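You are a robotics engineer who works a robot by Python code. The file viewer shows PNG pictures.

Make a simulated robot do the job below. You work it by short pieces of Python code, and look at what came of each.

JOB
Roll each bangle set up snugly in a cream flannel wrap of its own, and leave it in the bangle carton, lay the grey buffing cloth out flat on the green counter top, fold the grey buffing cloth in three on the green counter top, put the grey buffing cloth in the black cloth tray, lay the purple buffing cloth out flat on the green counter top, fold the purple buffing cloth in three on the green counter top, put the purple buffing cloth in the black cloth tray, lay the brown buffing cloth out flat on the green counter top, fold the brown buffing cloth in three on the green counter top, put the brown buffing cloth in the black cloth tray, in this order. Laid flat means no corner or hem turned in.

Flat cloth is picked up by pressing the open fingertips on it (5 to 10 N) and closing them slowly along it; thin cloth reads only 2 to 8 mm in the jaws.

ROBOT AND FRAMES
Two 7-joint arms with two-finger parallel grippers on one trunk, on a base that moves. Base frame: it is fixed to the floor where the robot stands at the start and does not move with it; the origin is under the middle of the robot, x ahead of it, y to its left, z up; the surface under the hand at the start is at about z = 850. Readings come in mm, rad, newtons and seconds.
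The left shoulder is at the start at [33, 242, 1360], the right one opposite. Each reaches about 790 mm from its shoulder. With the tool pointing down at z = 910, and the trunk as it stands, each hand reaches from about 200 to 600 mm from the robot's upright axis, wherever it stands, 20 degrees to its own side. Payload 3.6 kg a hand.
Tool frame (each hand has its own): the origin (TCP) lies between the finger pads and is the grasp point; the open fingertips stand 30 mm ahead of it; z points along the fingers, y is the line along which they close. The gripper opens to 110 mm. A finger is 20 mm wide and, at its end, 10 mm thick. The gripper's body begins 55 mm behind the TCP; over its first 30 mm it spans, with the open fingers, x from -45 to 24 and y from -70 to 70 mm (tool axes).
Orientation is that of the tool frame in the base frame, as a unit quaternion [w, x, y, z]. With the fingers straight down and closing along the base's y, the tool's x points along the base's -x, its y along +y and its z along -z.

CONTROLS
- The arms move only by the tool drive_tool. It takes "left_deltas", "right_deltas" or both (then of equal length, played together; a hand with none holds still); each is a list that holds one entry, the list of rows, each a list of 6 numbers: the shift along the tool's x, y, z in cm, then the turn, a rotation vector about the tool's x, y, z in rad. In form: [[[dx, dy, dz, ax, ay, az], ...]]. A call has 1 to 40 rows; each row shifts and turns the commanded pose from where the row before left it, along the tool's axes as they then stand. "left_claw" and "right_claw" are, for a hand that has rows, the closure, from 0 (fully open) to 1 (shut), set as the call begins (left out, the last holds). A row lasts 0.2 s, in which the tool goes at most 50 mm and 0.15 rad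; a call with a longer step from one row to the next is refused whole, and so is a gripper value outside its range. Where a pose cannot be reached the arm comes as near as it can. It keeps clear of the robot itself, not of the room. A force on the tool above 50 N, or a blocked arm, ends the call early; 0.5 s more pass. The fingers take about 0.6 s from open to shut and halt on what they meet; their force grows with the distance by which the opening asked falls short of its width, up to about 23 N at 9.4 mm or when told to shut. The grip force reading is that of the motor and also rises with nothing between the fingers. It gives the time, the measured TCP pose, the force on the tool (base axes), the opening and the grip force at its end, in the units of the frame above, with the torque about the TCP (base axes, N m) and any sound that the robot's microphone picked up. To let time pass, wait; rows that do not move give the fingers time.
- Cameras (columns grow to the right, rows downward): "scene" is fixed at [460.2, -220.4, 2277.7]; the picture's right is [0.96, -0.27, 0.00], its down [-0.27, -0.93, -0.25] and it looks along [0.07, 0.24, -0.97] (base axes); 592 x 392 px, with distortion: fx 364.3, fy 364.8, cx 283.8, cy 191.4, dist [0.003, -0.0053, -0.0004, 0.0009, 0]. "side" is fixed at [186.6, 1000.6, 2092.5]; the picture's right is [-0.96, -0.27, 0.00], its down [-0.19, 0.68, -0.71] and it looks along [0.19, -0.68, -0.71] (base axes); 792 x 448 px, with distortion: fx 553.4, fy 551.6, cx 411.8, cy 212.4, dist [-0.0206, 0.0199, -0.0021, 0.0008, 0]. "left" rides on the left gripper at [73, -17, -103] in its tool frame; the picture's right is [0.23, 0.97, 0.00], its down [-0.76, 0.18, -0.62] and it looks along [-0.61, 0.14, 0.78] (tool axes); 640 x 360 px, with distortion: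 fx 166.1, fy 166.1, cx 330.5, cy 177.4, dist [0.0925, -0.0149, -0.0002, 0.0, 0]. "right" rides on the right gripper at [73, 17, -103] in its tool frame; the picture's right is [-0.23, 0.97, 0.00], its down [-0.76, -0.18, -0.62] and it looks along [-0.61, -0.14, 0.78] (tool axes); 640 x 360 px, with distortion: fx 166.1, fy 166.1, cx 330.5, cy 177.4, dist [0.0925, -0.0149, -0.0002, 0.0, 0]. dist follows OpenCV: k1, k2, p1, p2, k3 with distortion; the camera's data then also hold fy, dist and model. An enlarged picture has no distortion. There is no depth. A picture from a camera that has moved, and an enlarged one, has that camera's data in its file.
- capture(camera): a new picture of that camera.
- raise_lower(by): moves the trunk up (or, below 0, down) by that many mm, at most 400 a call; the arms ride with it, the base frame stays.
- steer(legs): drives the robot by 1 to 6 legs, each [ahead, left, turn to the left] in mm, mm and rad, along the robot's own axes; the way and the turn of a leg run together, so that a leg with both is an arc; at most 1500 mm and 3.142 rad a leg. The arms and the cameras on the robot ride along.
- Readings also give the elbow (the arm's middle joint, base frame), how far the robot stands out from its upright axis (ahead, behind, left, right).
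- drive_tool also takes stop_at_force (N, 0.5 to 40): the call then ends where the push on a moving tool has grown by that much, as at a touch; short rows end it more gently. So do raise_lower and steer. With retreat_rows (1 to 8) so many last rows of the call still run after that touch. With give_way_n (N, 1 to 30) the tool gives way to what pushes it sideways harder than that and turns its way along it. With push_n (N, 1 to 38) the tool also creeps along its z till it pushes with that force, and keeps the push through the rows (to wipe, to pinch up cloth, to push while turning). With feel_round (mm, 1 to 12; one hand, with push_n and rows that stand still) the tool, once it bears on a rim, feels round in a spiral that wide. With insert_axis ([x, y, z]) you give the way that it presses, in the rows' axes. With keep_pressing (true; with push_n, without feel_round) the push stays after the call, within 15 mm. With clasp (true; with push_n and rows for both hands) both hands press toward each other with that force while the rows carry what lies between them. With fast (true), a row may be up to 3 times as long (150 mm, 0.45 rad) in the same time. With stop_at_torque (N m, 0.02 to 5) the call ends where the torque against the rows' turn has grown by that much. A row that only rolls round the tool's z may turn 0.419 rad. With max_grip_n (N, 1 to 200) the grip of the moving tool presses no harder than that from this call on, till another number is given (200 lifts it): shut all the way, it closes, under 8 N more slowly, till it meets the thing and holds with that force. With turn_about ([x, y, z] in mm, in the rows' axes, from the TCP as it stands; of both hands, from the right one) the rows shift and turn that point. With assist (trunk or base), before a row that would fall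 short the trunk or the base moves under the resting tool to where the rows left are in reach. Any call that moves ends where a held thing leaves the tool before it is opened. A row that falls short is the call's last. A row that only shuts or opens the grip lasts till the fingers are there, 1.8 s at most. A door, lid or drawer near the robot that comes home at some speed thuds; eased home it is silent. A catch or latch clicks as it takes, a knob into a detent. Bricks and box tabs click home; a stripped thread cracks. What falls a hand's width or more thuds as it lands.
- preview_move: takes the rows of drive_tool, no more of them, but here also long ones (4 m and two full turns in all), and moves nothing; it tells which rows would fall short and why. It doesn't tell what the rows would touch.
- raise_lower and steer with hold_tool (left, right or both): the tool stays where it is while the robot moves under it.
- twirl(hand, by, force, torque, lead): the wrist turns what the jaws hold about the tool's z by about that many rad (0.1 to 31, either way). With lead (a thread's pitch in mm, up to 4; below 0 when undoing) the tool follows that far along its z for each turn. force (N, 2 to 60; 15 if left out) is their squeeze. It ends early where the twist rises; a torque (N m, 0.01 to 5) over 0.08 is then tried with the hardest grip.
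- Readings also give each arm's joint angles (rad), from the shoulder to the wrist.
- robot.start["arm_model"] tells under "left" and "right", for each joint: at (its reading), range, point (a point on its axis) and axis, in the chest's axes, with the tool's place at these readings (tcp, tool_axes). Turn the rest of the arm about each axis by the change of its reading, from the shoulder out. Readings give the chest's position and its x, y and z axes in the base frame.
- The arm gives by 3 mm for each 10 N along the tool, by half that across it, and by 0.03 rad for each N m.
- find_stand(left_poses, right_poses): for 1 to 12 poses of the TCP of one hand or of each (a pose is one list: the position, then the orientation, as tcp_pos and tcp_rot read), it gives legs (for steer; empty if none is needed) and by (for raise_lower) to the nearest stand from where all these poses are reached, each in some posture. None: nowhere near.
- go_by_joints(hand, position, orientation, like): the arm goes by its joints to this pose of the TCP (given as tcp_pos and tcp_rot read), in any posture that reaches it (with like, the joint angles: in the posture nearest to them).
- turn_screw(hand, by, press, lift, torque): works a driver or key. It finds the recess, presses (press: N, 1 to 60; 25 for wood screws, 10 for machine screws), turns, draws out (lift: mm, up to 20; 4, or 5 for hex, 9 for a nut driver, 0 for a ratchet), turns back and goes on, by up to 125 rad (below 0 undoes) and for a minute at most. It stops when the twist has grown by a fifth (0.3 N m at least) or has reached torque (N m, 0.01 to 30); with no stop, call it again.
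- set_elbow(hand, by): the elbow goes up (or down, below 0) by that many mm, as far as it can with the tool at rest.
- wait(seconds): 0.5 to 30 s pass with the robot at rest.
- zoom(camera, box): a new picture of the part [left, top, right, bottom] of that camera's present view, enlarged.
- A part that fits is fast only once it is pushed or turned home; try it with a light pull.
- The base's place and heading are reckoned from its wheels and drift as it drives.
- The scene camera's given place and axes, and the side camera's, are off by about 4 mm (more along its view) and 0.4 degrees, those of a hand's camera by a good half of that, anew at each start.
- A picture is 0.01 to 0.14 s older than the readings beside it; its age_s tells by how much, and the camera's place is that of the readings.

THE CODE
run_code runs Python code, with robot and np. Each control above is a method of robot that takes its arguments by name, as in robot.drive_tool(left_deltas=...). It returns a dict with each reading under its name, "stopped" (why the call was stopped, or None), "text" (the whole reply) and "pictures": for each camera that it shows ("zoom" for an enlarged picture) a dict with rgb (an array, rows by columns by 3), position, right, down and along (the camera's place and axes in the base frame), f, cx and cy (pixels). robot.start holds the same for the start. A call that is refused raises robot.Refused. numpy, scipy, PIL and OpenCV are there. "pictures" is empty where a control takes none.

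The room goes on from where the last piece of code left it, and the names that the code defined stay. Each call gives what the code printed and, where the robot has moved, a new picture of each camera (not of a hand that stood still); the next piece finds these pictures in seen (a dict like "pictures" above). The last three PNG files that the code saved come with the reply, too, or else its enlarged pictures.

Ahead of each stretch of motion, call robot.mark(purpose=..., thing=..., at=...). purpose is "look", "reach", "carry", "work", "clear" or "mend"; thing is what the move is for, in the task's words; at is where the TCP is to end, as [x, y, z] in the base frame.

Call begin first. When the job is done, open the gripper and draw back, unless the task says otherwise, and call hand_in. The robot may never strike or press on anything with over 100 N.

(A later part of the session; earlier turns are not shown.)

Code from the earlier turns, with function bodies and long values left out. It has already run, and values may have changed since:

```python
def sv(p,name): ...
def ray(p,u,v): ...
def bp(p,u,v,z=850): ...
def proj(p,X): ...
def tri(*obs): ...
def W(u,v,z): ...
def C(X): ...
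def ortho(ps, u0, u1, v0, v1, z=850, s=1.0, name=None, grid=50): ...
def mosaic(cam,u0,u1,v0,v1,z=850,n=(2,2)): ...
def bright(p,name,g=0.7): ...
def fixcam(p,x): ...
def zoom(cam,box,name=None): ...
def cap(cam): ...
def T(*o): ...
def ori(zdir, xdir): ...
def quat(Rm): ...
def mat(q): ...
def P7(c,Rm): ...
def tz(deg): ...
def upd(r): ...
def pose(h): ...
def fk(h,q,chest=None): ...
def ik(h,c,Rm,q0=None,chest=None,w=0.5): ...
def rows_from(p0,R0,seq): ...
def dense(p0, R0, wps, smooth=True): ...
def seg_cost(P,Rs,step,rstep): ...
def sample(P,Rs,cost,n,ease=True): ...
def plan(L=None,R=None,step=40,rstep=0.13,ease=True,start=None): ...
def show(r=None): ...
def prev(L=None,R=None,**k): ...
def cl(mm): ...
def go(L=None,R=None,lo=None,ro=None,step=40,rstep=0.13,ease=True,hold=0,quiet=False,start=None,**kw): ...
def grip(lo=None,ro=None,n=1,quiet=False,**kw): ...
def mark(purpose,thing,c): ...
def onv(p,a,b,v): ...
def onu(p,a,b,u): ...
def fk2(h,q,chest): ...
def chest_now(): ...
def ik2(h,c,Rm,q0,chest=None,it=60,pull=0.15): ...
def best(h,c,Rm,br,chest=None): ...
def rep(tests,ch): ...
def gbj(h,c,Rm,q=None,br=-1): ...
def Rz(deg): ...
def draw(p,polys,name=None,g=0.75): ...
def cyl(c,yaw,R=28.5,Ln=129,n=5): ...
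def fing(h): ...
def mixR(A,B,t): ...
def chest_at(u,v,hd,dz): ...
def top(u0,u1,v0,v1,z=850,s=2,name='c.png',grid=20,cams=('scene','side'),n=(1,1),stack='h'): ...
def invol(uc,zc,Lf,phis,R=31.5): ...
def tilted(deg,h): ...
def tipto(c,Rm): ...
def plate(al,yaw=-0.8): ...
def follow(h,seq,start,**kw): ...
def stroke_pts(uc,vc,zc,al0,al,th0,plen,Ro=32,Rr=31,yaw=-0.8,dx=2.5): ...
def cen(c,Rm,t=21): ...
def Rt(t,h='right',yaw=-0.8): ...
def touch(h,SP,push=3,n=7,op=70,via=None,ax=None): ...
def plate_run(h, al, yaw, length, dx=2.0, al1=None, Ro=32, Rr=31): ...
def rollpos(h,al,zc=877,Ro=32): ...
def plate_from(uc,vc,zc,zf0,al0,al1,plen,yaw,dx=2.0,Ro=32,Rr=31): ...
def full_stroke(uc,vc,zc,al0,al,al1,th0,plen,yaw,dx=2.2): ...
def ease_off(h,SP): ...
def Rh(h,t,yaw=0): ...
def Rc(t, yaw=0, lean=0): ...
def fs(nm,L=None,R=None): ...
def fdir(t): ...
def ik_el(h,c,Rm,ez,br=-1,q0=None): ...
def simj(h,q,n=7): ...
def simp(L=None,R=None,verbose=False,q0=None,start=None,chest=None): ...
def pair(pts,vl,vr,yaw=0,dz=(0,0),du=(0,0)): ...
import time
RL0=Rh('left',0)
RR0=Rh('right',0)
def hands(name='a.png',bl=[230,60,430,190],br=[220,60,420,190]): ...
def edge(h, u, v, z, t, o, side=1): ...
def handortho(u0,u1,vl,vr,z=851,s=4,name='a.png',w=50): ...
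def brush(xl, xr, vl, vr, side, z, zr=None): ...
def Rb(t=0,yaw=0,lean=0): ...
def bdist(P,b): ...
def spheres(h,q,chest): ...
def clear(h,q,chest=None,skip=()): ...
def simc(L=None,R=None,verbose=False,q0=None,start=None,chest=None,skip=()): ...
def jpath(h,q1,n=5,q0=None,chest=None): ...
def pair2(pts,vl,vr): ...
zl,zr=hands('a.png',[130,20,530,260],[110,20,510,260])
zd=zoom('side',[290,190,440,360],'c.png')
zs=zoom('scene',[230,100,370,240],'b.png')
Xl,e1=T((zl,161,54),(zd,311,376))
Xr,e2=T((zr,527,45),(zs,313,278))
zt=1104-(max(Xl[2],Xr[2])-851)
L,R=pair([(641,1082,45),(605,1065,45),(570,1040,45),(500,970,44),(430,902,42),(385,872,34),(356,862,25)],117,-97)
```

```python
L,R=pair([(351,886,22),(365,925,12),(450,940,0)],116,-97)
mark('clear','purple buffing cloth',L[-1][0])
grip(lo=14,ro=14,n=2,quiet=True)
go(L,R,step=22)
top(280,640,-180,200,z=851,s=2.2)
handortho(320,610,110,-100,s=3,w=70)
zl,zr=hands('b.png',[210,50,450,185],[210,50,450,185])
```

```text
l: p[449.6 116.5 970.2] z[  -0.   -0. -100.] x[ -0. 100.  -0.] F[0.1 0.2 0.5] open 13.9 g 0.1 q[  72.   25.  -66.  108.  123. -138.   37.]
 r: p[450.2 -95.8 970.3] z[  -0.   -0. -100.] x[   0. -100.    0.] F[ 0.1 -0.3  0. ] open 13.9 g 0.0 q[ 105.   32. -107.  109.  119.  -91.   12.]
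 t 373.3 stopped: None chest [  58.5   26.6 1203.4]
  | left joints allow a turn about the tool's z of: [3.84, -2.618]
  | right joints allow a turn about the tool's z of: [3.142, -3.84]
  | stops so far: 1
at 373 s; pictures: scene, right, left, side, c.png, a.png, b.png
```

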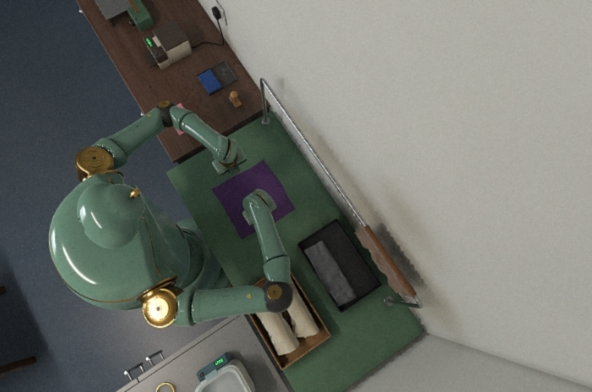

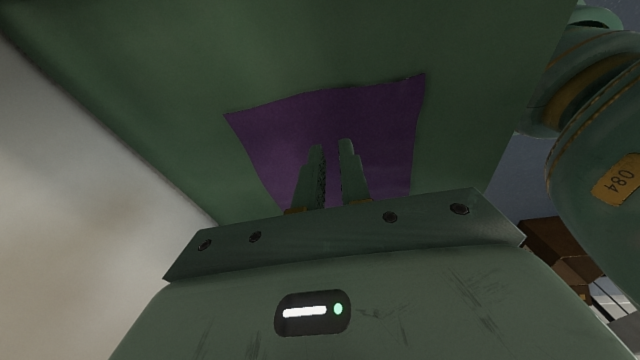

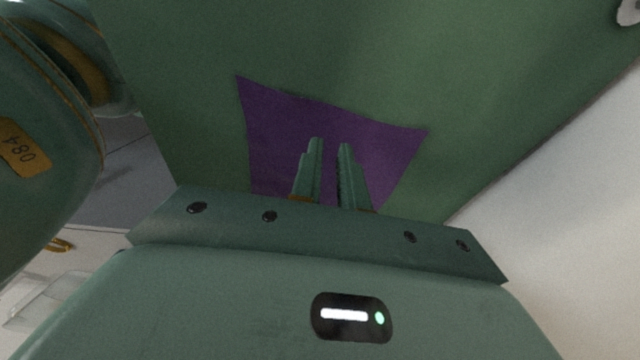

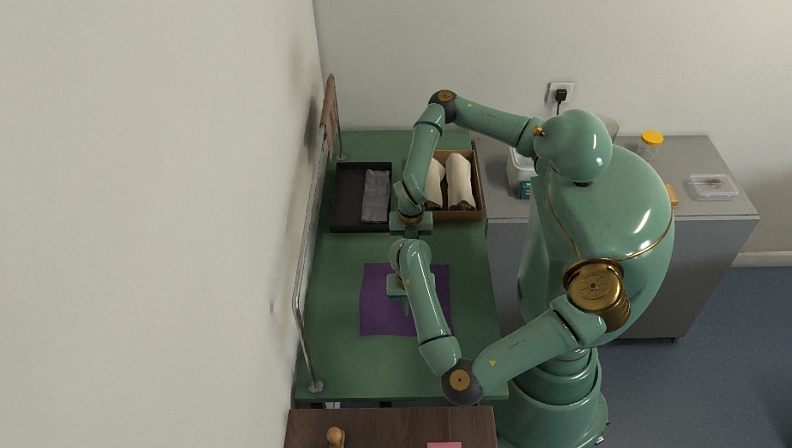

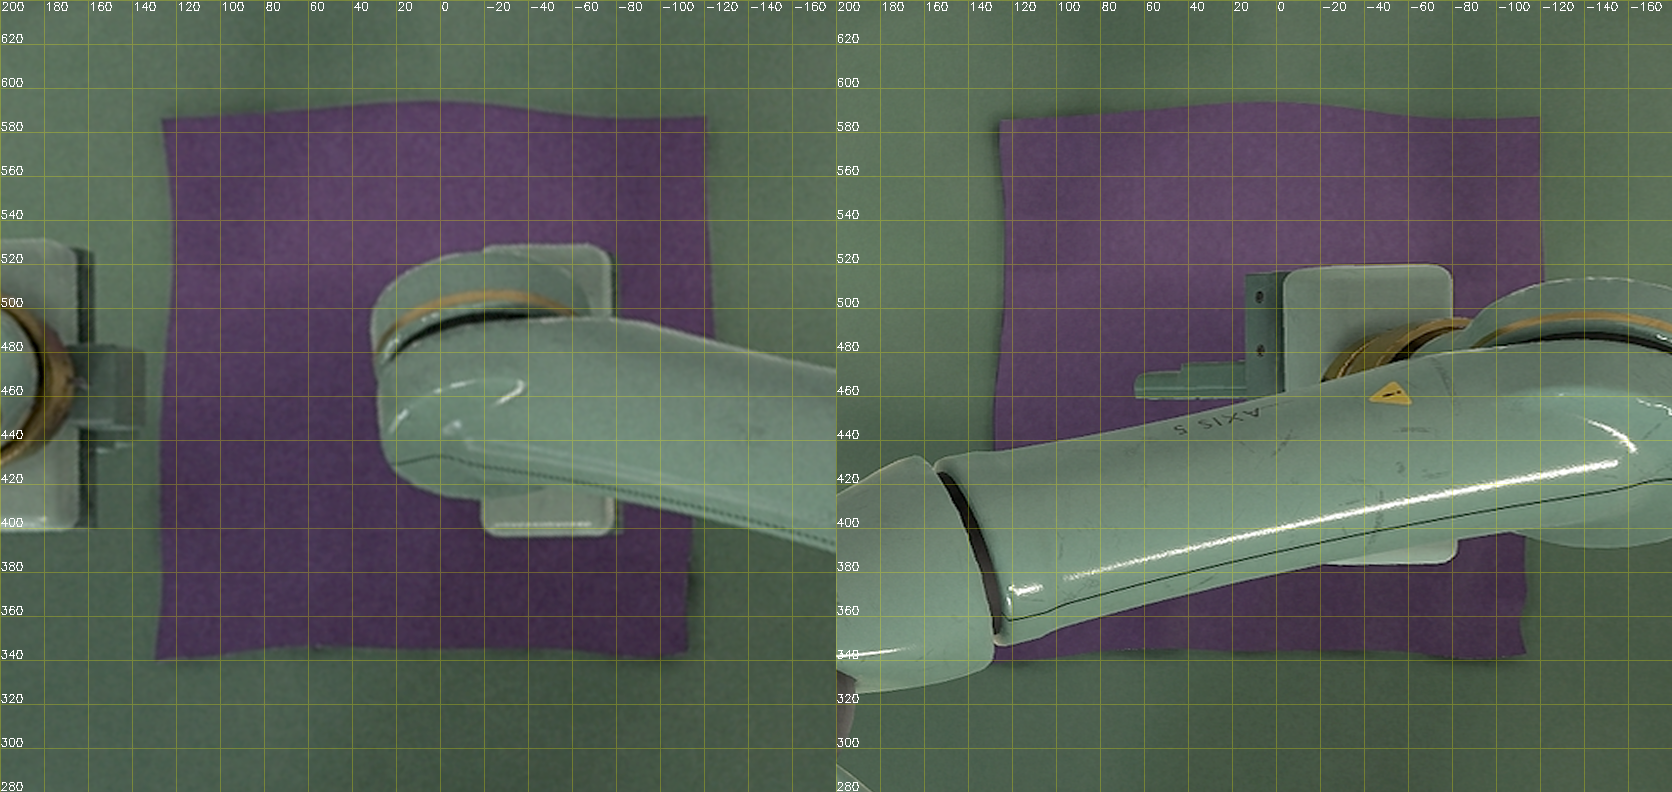

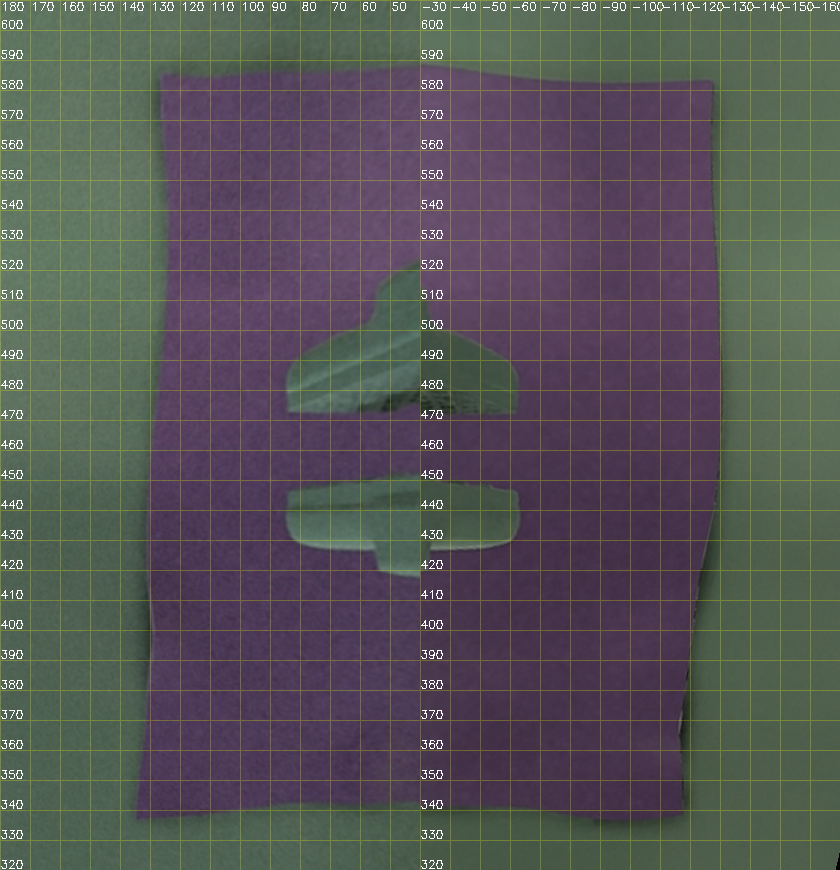

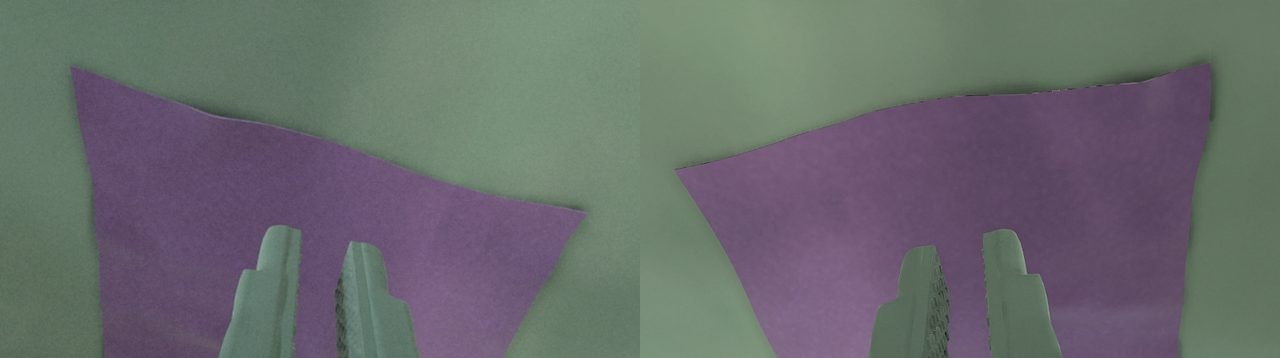

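```python
bright(zoom('right',[385,60,445,120]),'a.png',0.55)
p=cap('scene');q=proj(p,[W(345,-100,851)])[0]
bright(zoom('scene',[q[0]-18,q[1]-12,q[0]+18,q[1]+12]),'b.png',0.55)
p=cap('side');q=proj(p,[W(345,-100,851)])[0]
bright(zoom('side',[q[0]-22,q[1]-12,q[0]+22,q[1]+13]),'c.png',0.55)
time.sleep(1.0)
```

```text
at 373 s; pictures: a.png, b.png, c.png
```

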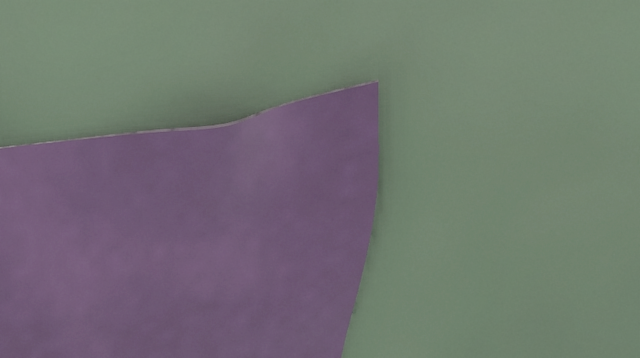

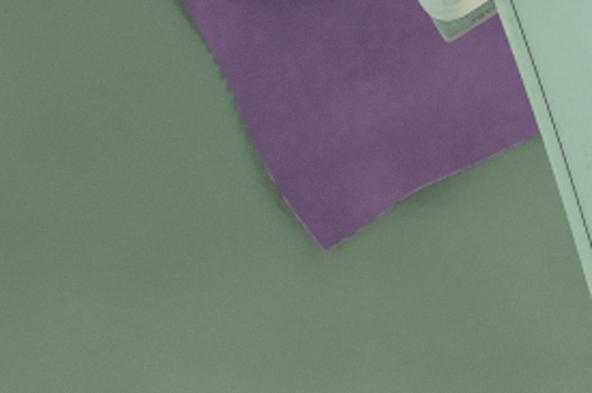

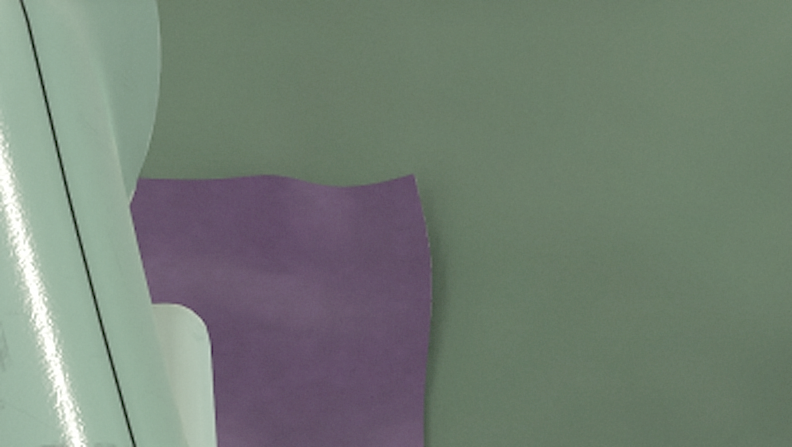

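```python
def pinch2(ul,vl,ur,vr):
    go([((ul,vl,881),RL0)],[((ur,vr,881),RR0)],step=7,hold=6,push_n=7,quiet=True)
    return grip(lo=0,ro=0,n=6,push_n=7,max_grip_n=200)
L=[((533,108,950),RL0),((563,105,915),RL0),((563,105,891),RL0)]
R=[((533,-103,950),RR0),((562.5,-106,915),RR0),((562.5,-106,891),RR0)]
simc(L,R,skip=('counter',))
mark('reach','purple buffing cloth',(563,105,879))
go(L,R,lo=28,ro=28,step=30,quiet=True)
pinch2(563,105,562.5,-106)
hands('b.png')
handortho(320,610,110,-100,s=3,w=70)
top(280,640,-180,200,z=851,s=2.0)
```

```text
sim l err 0.0 maxstep 7 clear (91, 'rail', 'wrist', (np.float64(563.0), np.float64(105.0), np.float64(913.0))) end el [ 346.  292. 1037.] q [  63.    9.  -52.   70.   92. -129.    1.]
 sim r err 0.0 maxstep 6 clear (91, 'rail', 'wrist', (np.float64(562.0), np.float64(-106.0), np.float64(913.0))) end el [ 373. -308. 1165.] q [  92.   22. -104.   75.  115.  -87.  -12.]
 l: p[562.6 104.3 879.2] z[   0.   -0. -100.] x[ -1. 100.  -0.] F[-0.4  0.6  6.5] open 2.5 g 14.0 q[  63.    9.  -54.   69.   90. -125.   -1.]
 r: p[ 562.5 -105.2  878.6] z[   0.    0. -100.] x[   0. -100.   -0.] F[-0.5 -1.1  7. ] open 2.3 g 17.0 q[  90.   22. -103.   74.  113.  -87.  -12.]
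 t 379.5 stopped: None chest [  57.3   26.2 1202.9]
  | left joints allow a turn about the tool's z of: [2.967, -2.967]
  | right joints allow a turn about the tool's z of: [3.491, -2.793]
  | stops so far: 1
at 380 s; pictures: scene, right, left, side, b.png, a.png, c.png
```

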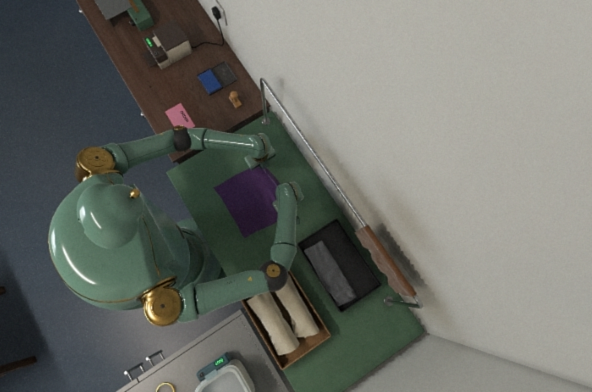

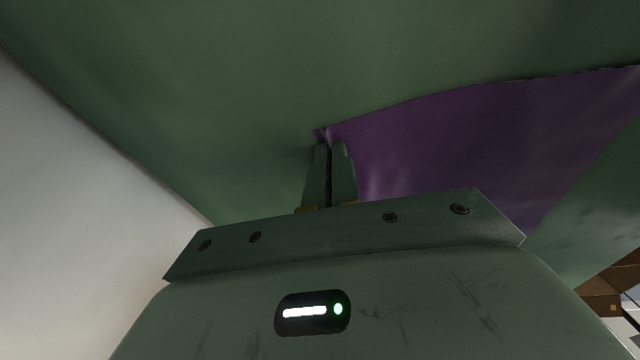

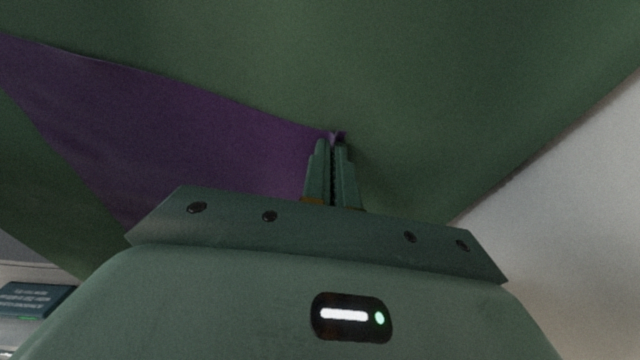

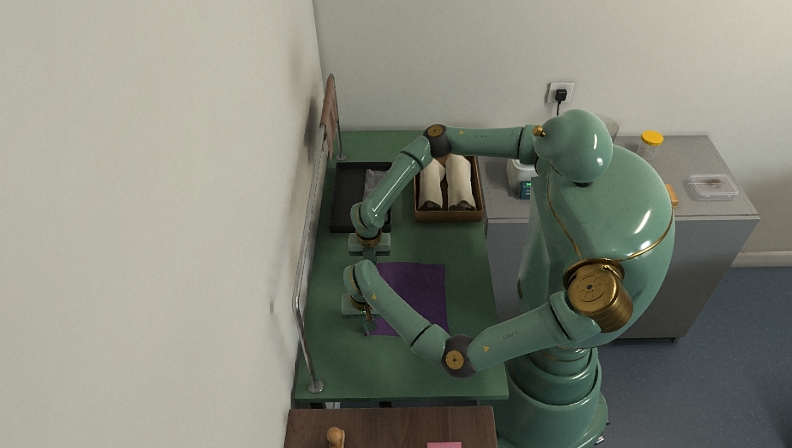

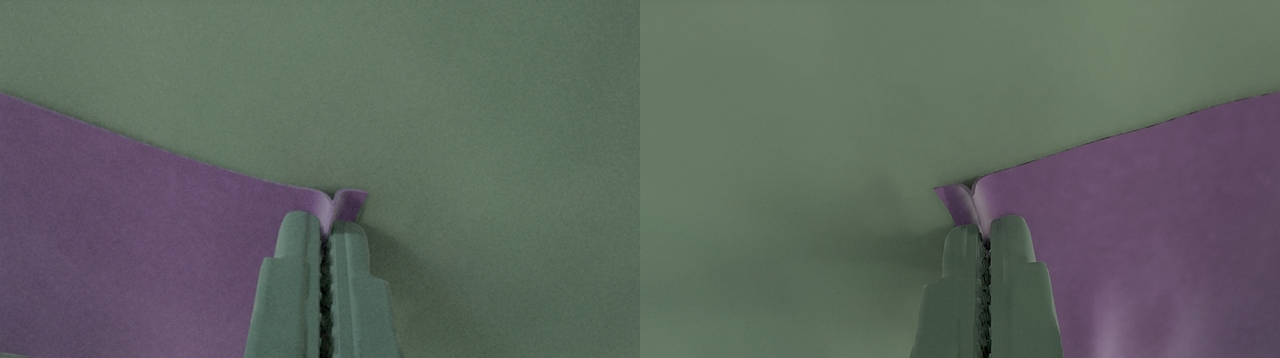

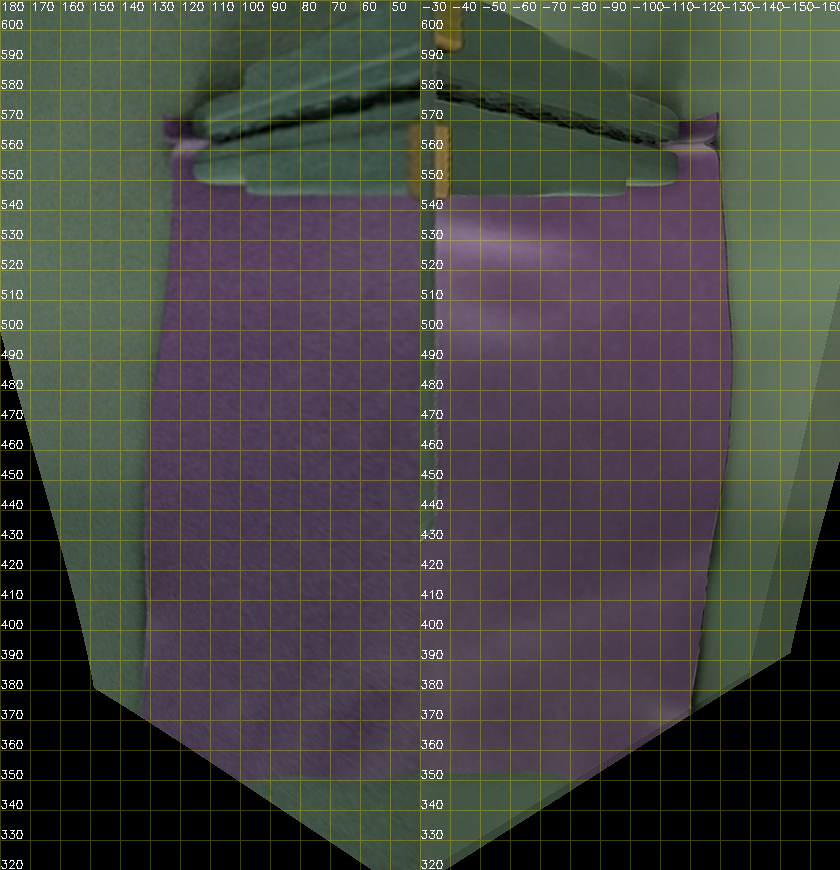

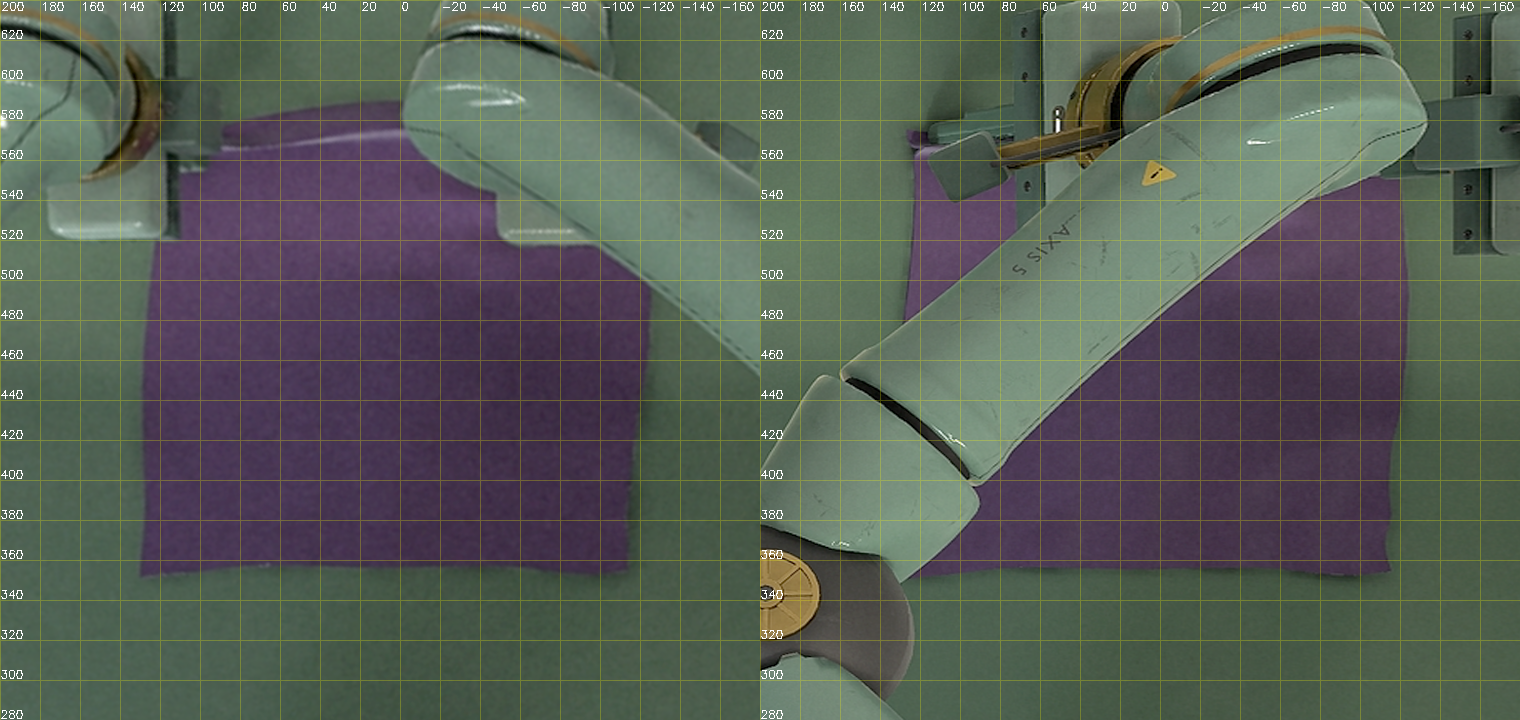

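```python
L,R=pair([(559,868,0,0),(543,890,5,1),(515,900,12,2),(488,889,18,3),(467.5,866,22,4)],104.5,-105.5)
simc(L,R,skip=('counter',))
mark('work','purple buffing cloth',L[-1][0])
go(L,R,step=14,quiet=True)
grip(lo=24,ro=24,n=2)
hands('b.png')
handortho(400,540,110,-105,z=855,name='a.png')
top(330,560,-160,160,z=853,s=2.4)
```

```text
sim l err 0.0 maxstep 11 clear (84, 'desk', 'upper', (np.float64(456.0), np.float64(108.0), np.float64(894.0))) end el [286. 368. 989.] q [  49.   24.  -62.  116.   75. -129.   24.]
 sim r err 0.0 maxstep 11 clear (106, 'rail', 'wrist', (np.float64(556.0), np.float64(-105.0), np.float64(902.0))) end el [ 347. -369. 1174.] q [  94.   34. -113.  119.   76.  -84.   30.]
 l: p[456.5 109.6 891.3] z[ 37.   0. -93.] x[  0. 100.   0.] F[ 0.1 -0.   0.8] open 24.4 g 0.0 q[  50.   24.  -62.  116.   75. -128.   24.]
 r: p[ 456.1 -101.5  892.1] z[ 37.  -0. -93.] x[  -0. -100.    0.] F[ 0.3 -0.4  0.1] open 24.3 g 0.0 q[  93.   34. -111.  119.   77.  -86.   30.]
 t 383.1 stopped: None chest [  58.6   26.2 1202.2]
  | left joints allow a turn about the tool's z of: [3.491, -3.142]
  | right joints allow a turn about the tool's z of: [2.443, -3.665]
  | stops so far: 1
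at 383 s; pictures: scene, right, left, side, b.png, a.png, c.png
```

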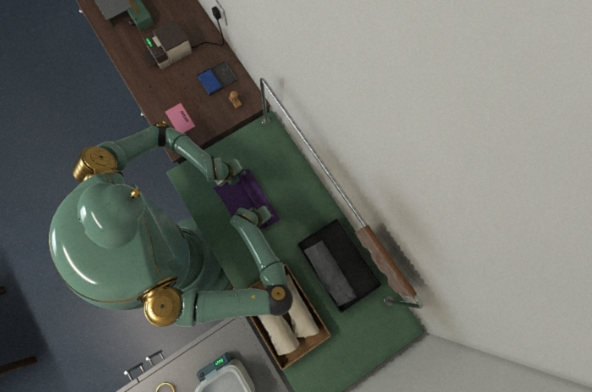

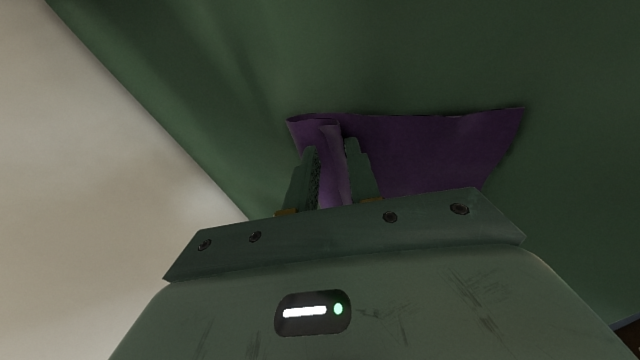

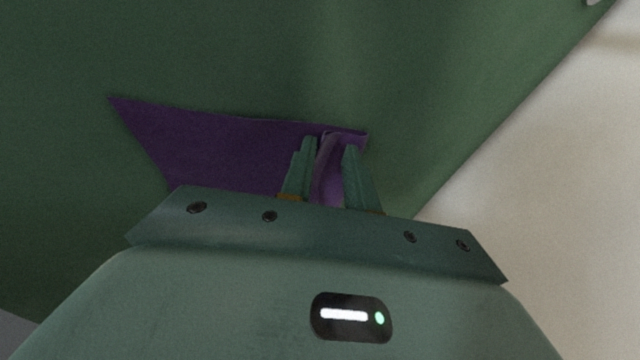

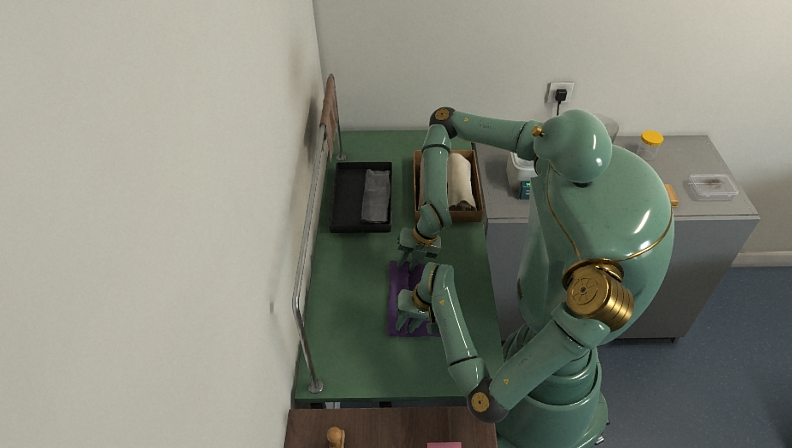

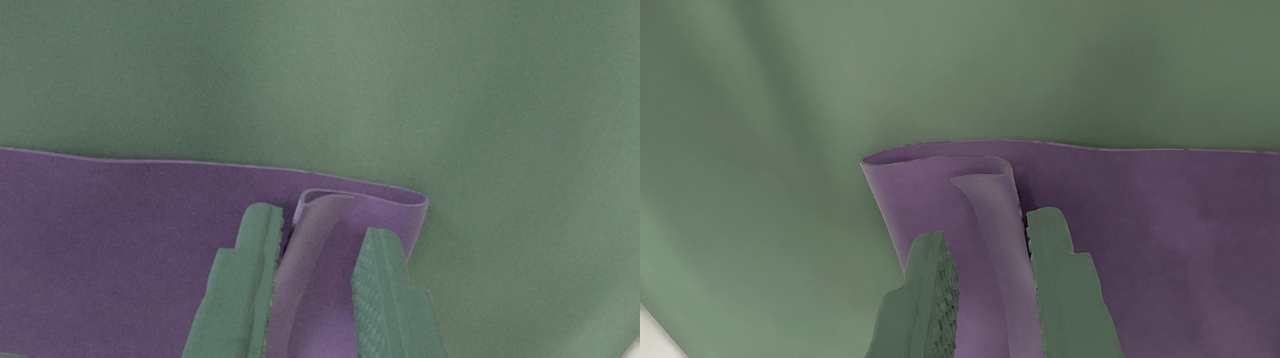

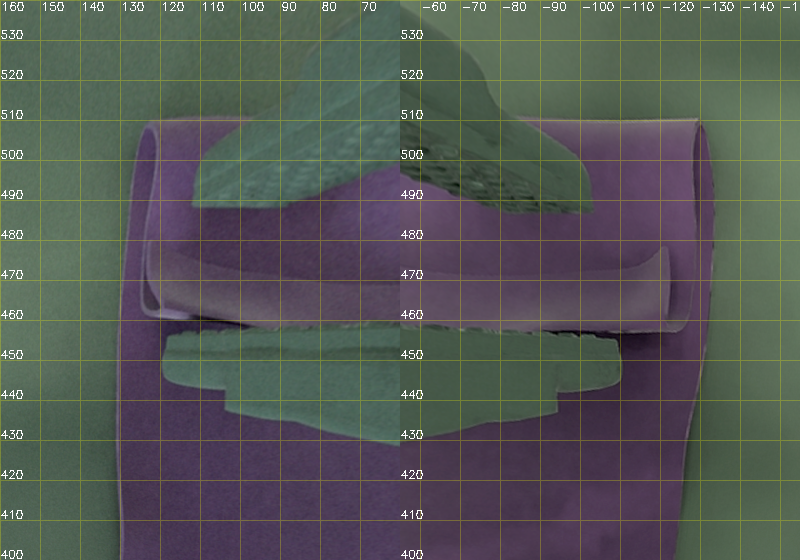

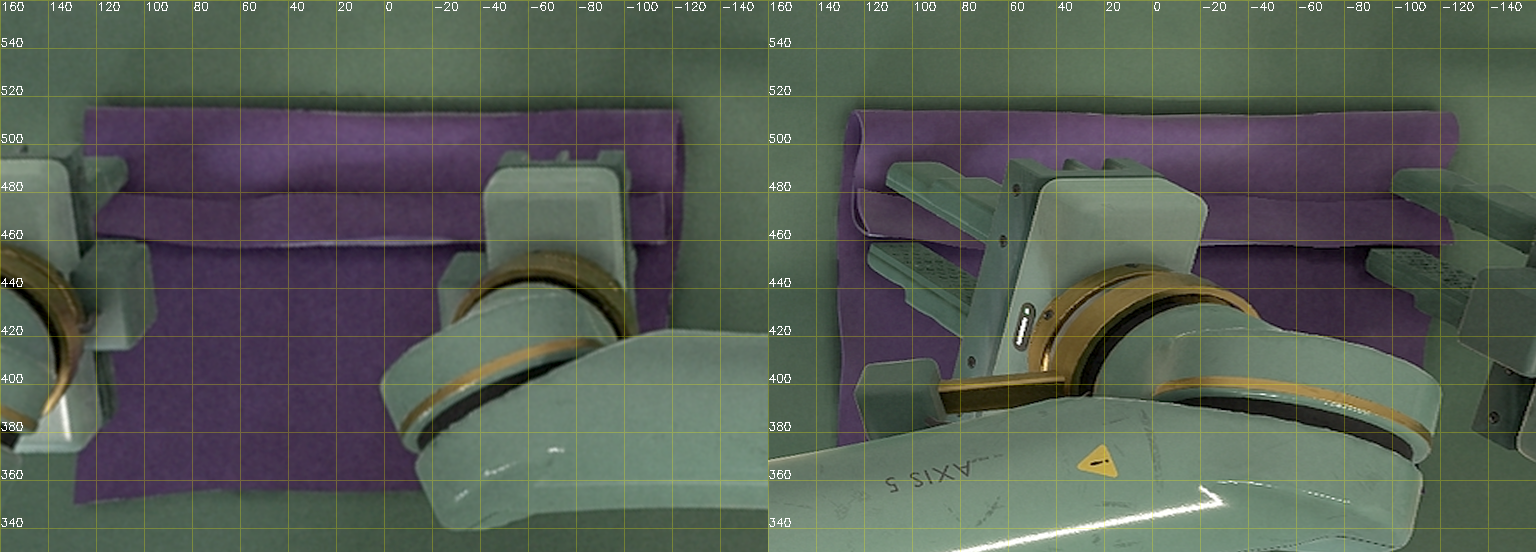

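```python
L,R=brush(467.5,467.5,109.5,-102,1,853.3,853.0)
simc(L,R,skip=('counter',))
mark('work','purple buffing cloth',L[-1][0])
go(L,R,lo=40,ro=40,step=10)
hands('b.png')
handortho(330,535,115,-105,name='a.png')
top(330,560,-160,160,z=853,s=2.4)
```

```text
sim l err 0.0 maxstep 8 clear (90, 'desk', 'upper', (np.float64(459.0), np.float64(110.0), np.float64(892.0))) end el [ 317.  367. 1021.] q [  58.   24.  -65.  105.  115. -136.   32.]
 sim r err 0.0 maxstep 8 clear (114, 'tray', 'cam', (np.float64(459.0), np.float64(-102.0), np.float64(886.0))) end el [ 354. -359. 1176.] q [  95.   32. -110.  108.  114.  -86.   10.]
 l: p[413.1 109.4 885.7] z[-14.  -1. -99.] x[  0. 100.  -1.] F[0.1 0.1 0.2] open 40.4 g 0.1 q[  58.   24.  -65.  105.  114. -135.   32.]
 r: p[ 412.7 -102.5  884.9] z[-14.   0. -99.] x[   1. -100.   -0.] F[ 0.1 -0.3  0.2] open 40.3 g 0.0 q[  94.   32. -109.  108.  113.  -86.   10.]
 t 385.9 stopped: None chest [  58.7   26.1 1202.4]
  | left joints allow a turn about the tool's z of: [3.84, -2.618]
  | right joints allow a turn about the tool's z of: [3.142, -3.316]
  | stops so far: 1
at 386 s; pictures: scene, right, left, side, b.png, a.png, c.png
```

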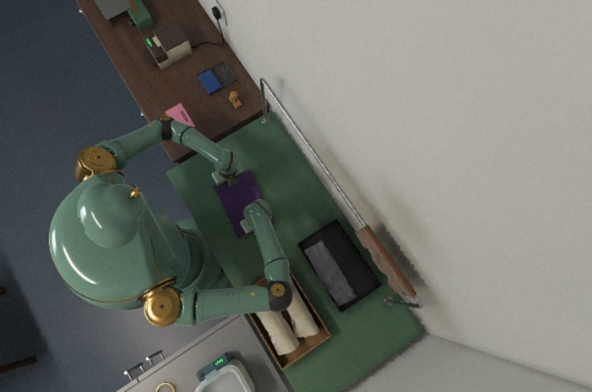

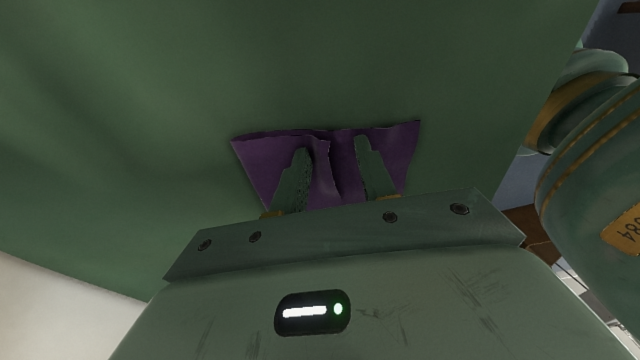

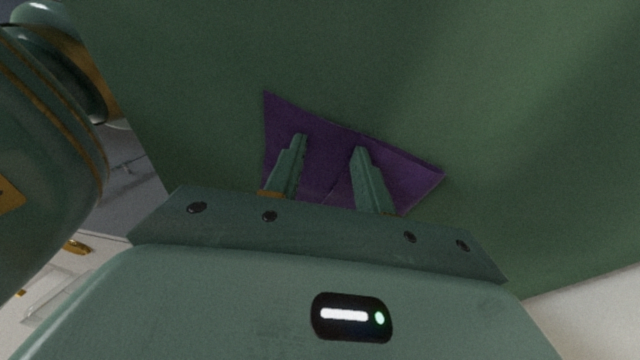

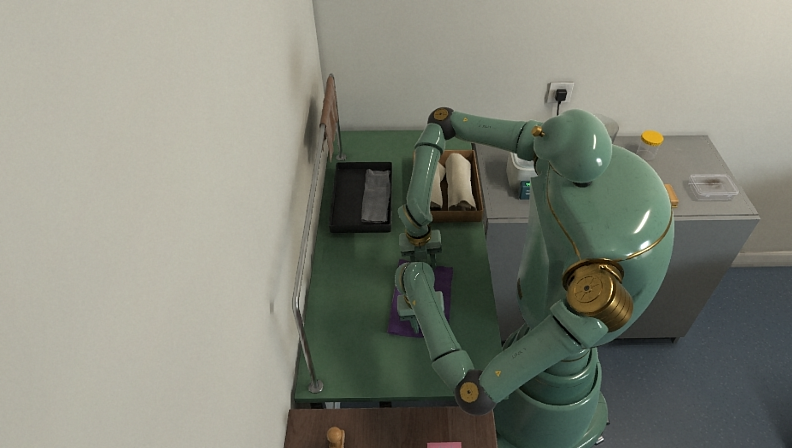

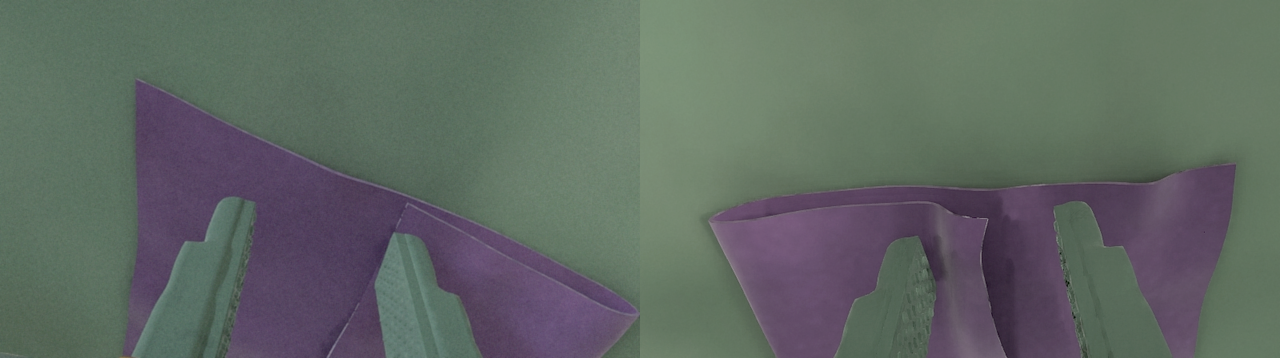

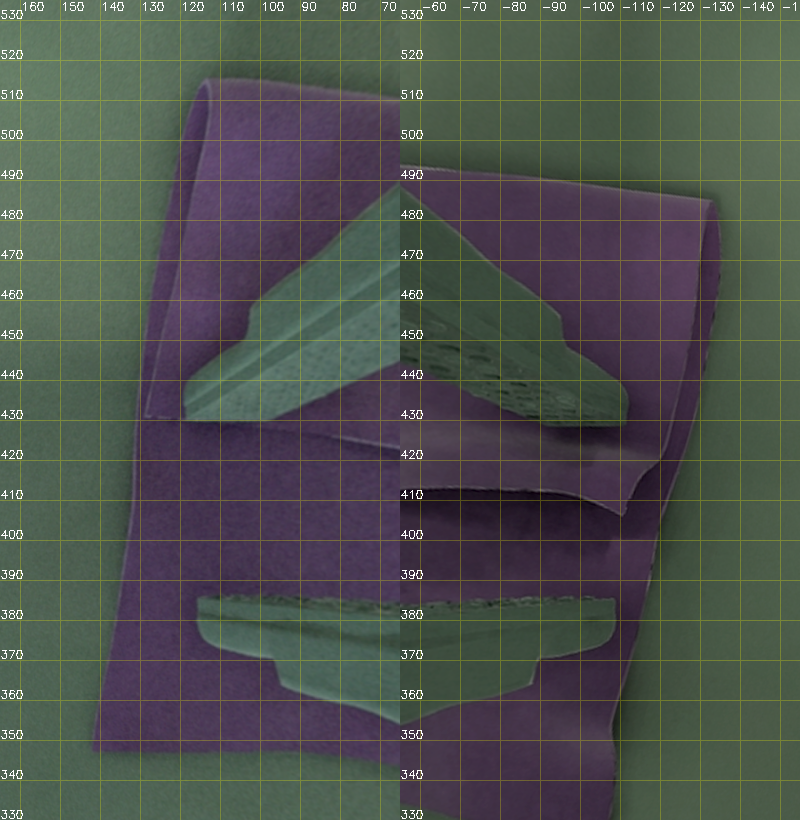

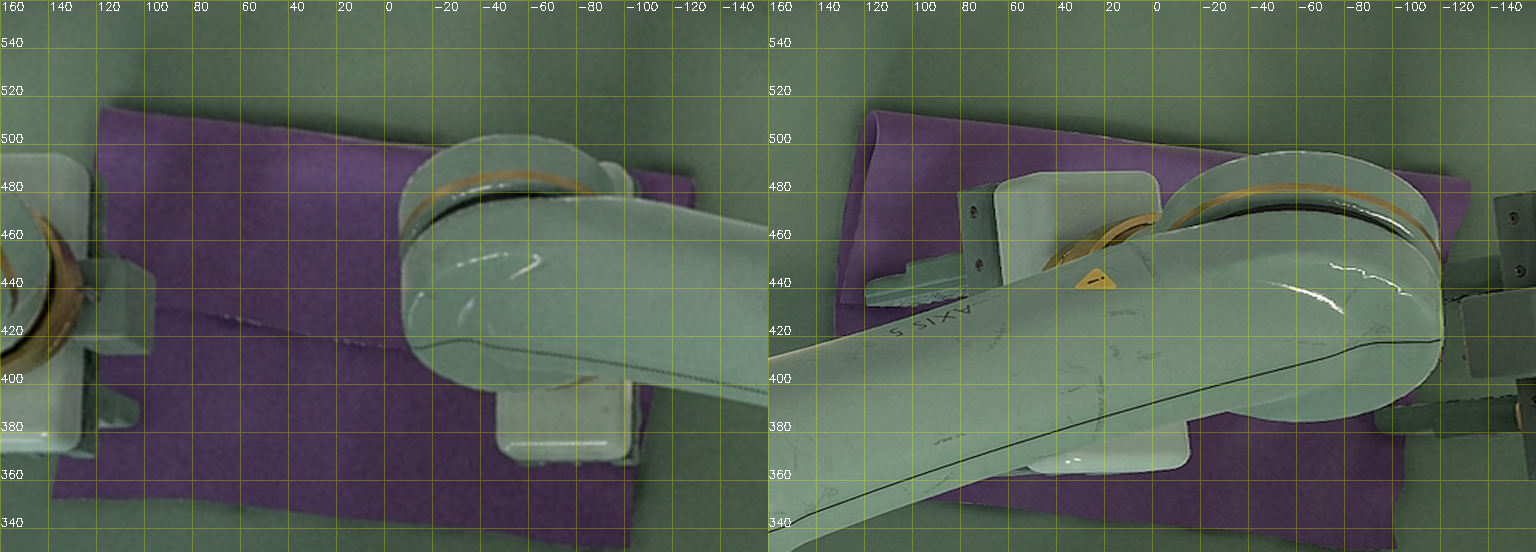

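```python
RLy=Rh('left',0,-6);RRy=Rh('right',0,-6)
R=[edge('right',412,-101,854.5,-8,40),edge('right',397,-100,854.5,-8,40),((362,-92,894),Rh('right',-3,-4)),((349,-87,892),RRy)]
L=[((405,110,892),Rh('left',-7)),((393,112,896),Rh('left',-5,-2)),((375,117,896),Rh('left',-2,-4)),((367,118,892),RLy)]
simc(L,R,skip=('counter',))
mark('reach','purple buffing cloth',(349,-87,880))
go(L,R,step=11)
hands('b.png')
handortho(305,535,115,-100,name='a.png',s=3.6)
top(300,560,-160,160,z=853,s=2.4)
```

```text
sim l err 0.0 maxstep 5 clear (108, 'desk', 'upper', (np.float64(367.0), np.float64(118.0), np.float64(892.0))) end el [ 299.  391. 1013.] q [  55.   28.  -68.  122.  108. -136.   36.]
 sim r err 0.0 maxstep 10 clear (121, 'carton', 'cam', (np.float64(394.0), np.float64(-101.0), np.float64(887.0))) end el [ 355. -358. 1182.] q [  97.   32. -114.  126.   99.  -84.   38.]
 l: p[366.7 117.5 891.9] z[   0.    1. -100.] x[10. 99.  1.] F[ 0.1 -0.1  0.8] open 40.4 g 0.0 q[  56.   28.  -69.  122.  108. -136.   37.]
 r: p[349.8 -86.8 891.4] z[  -0.   -1. -100.] x[-11. -99.   1.] F[ 0.3 -0.3  0. ] open 40.3 g 0.1 q[  97.   31. -115.  126.   99.  -84.   38.]
 t 388.1 stopped: None chest [  58.5   26.  1202.5]
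  | left joints allow a turn about the tool's z of: [3.84, -2.443]
  | right joints allow a turn about the tool's z of: [2.269, -3.665]
  | stops so far: 1
at 388 s; pictures: scene, right, left, side, b.png, a.png, c.png
```

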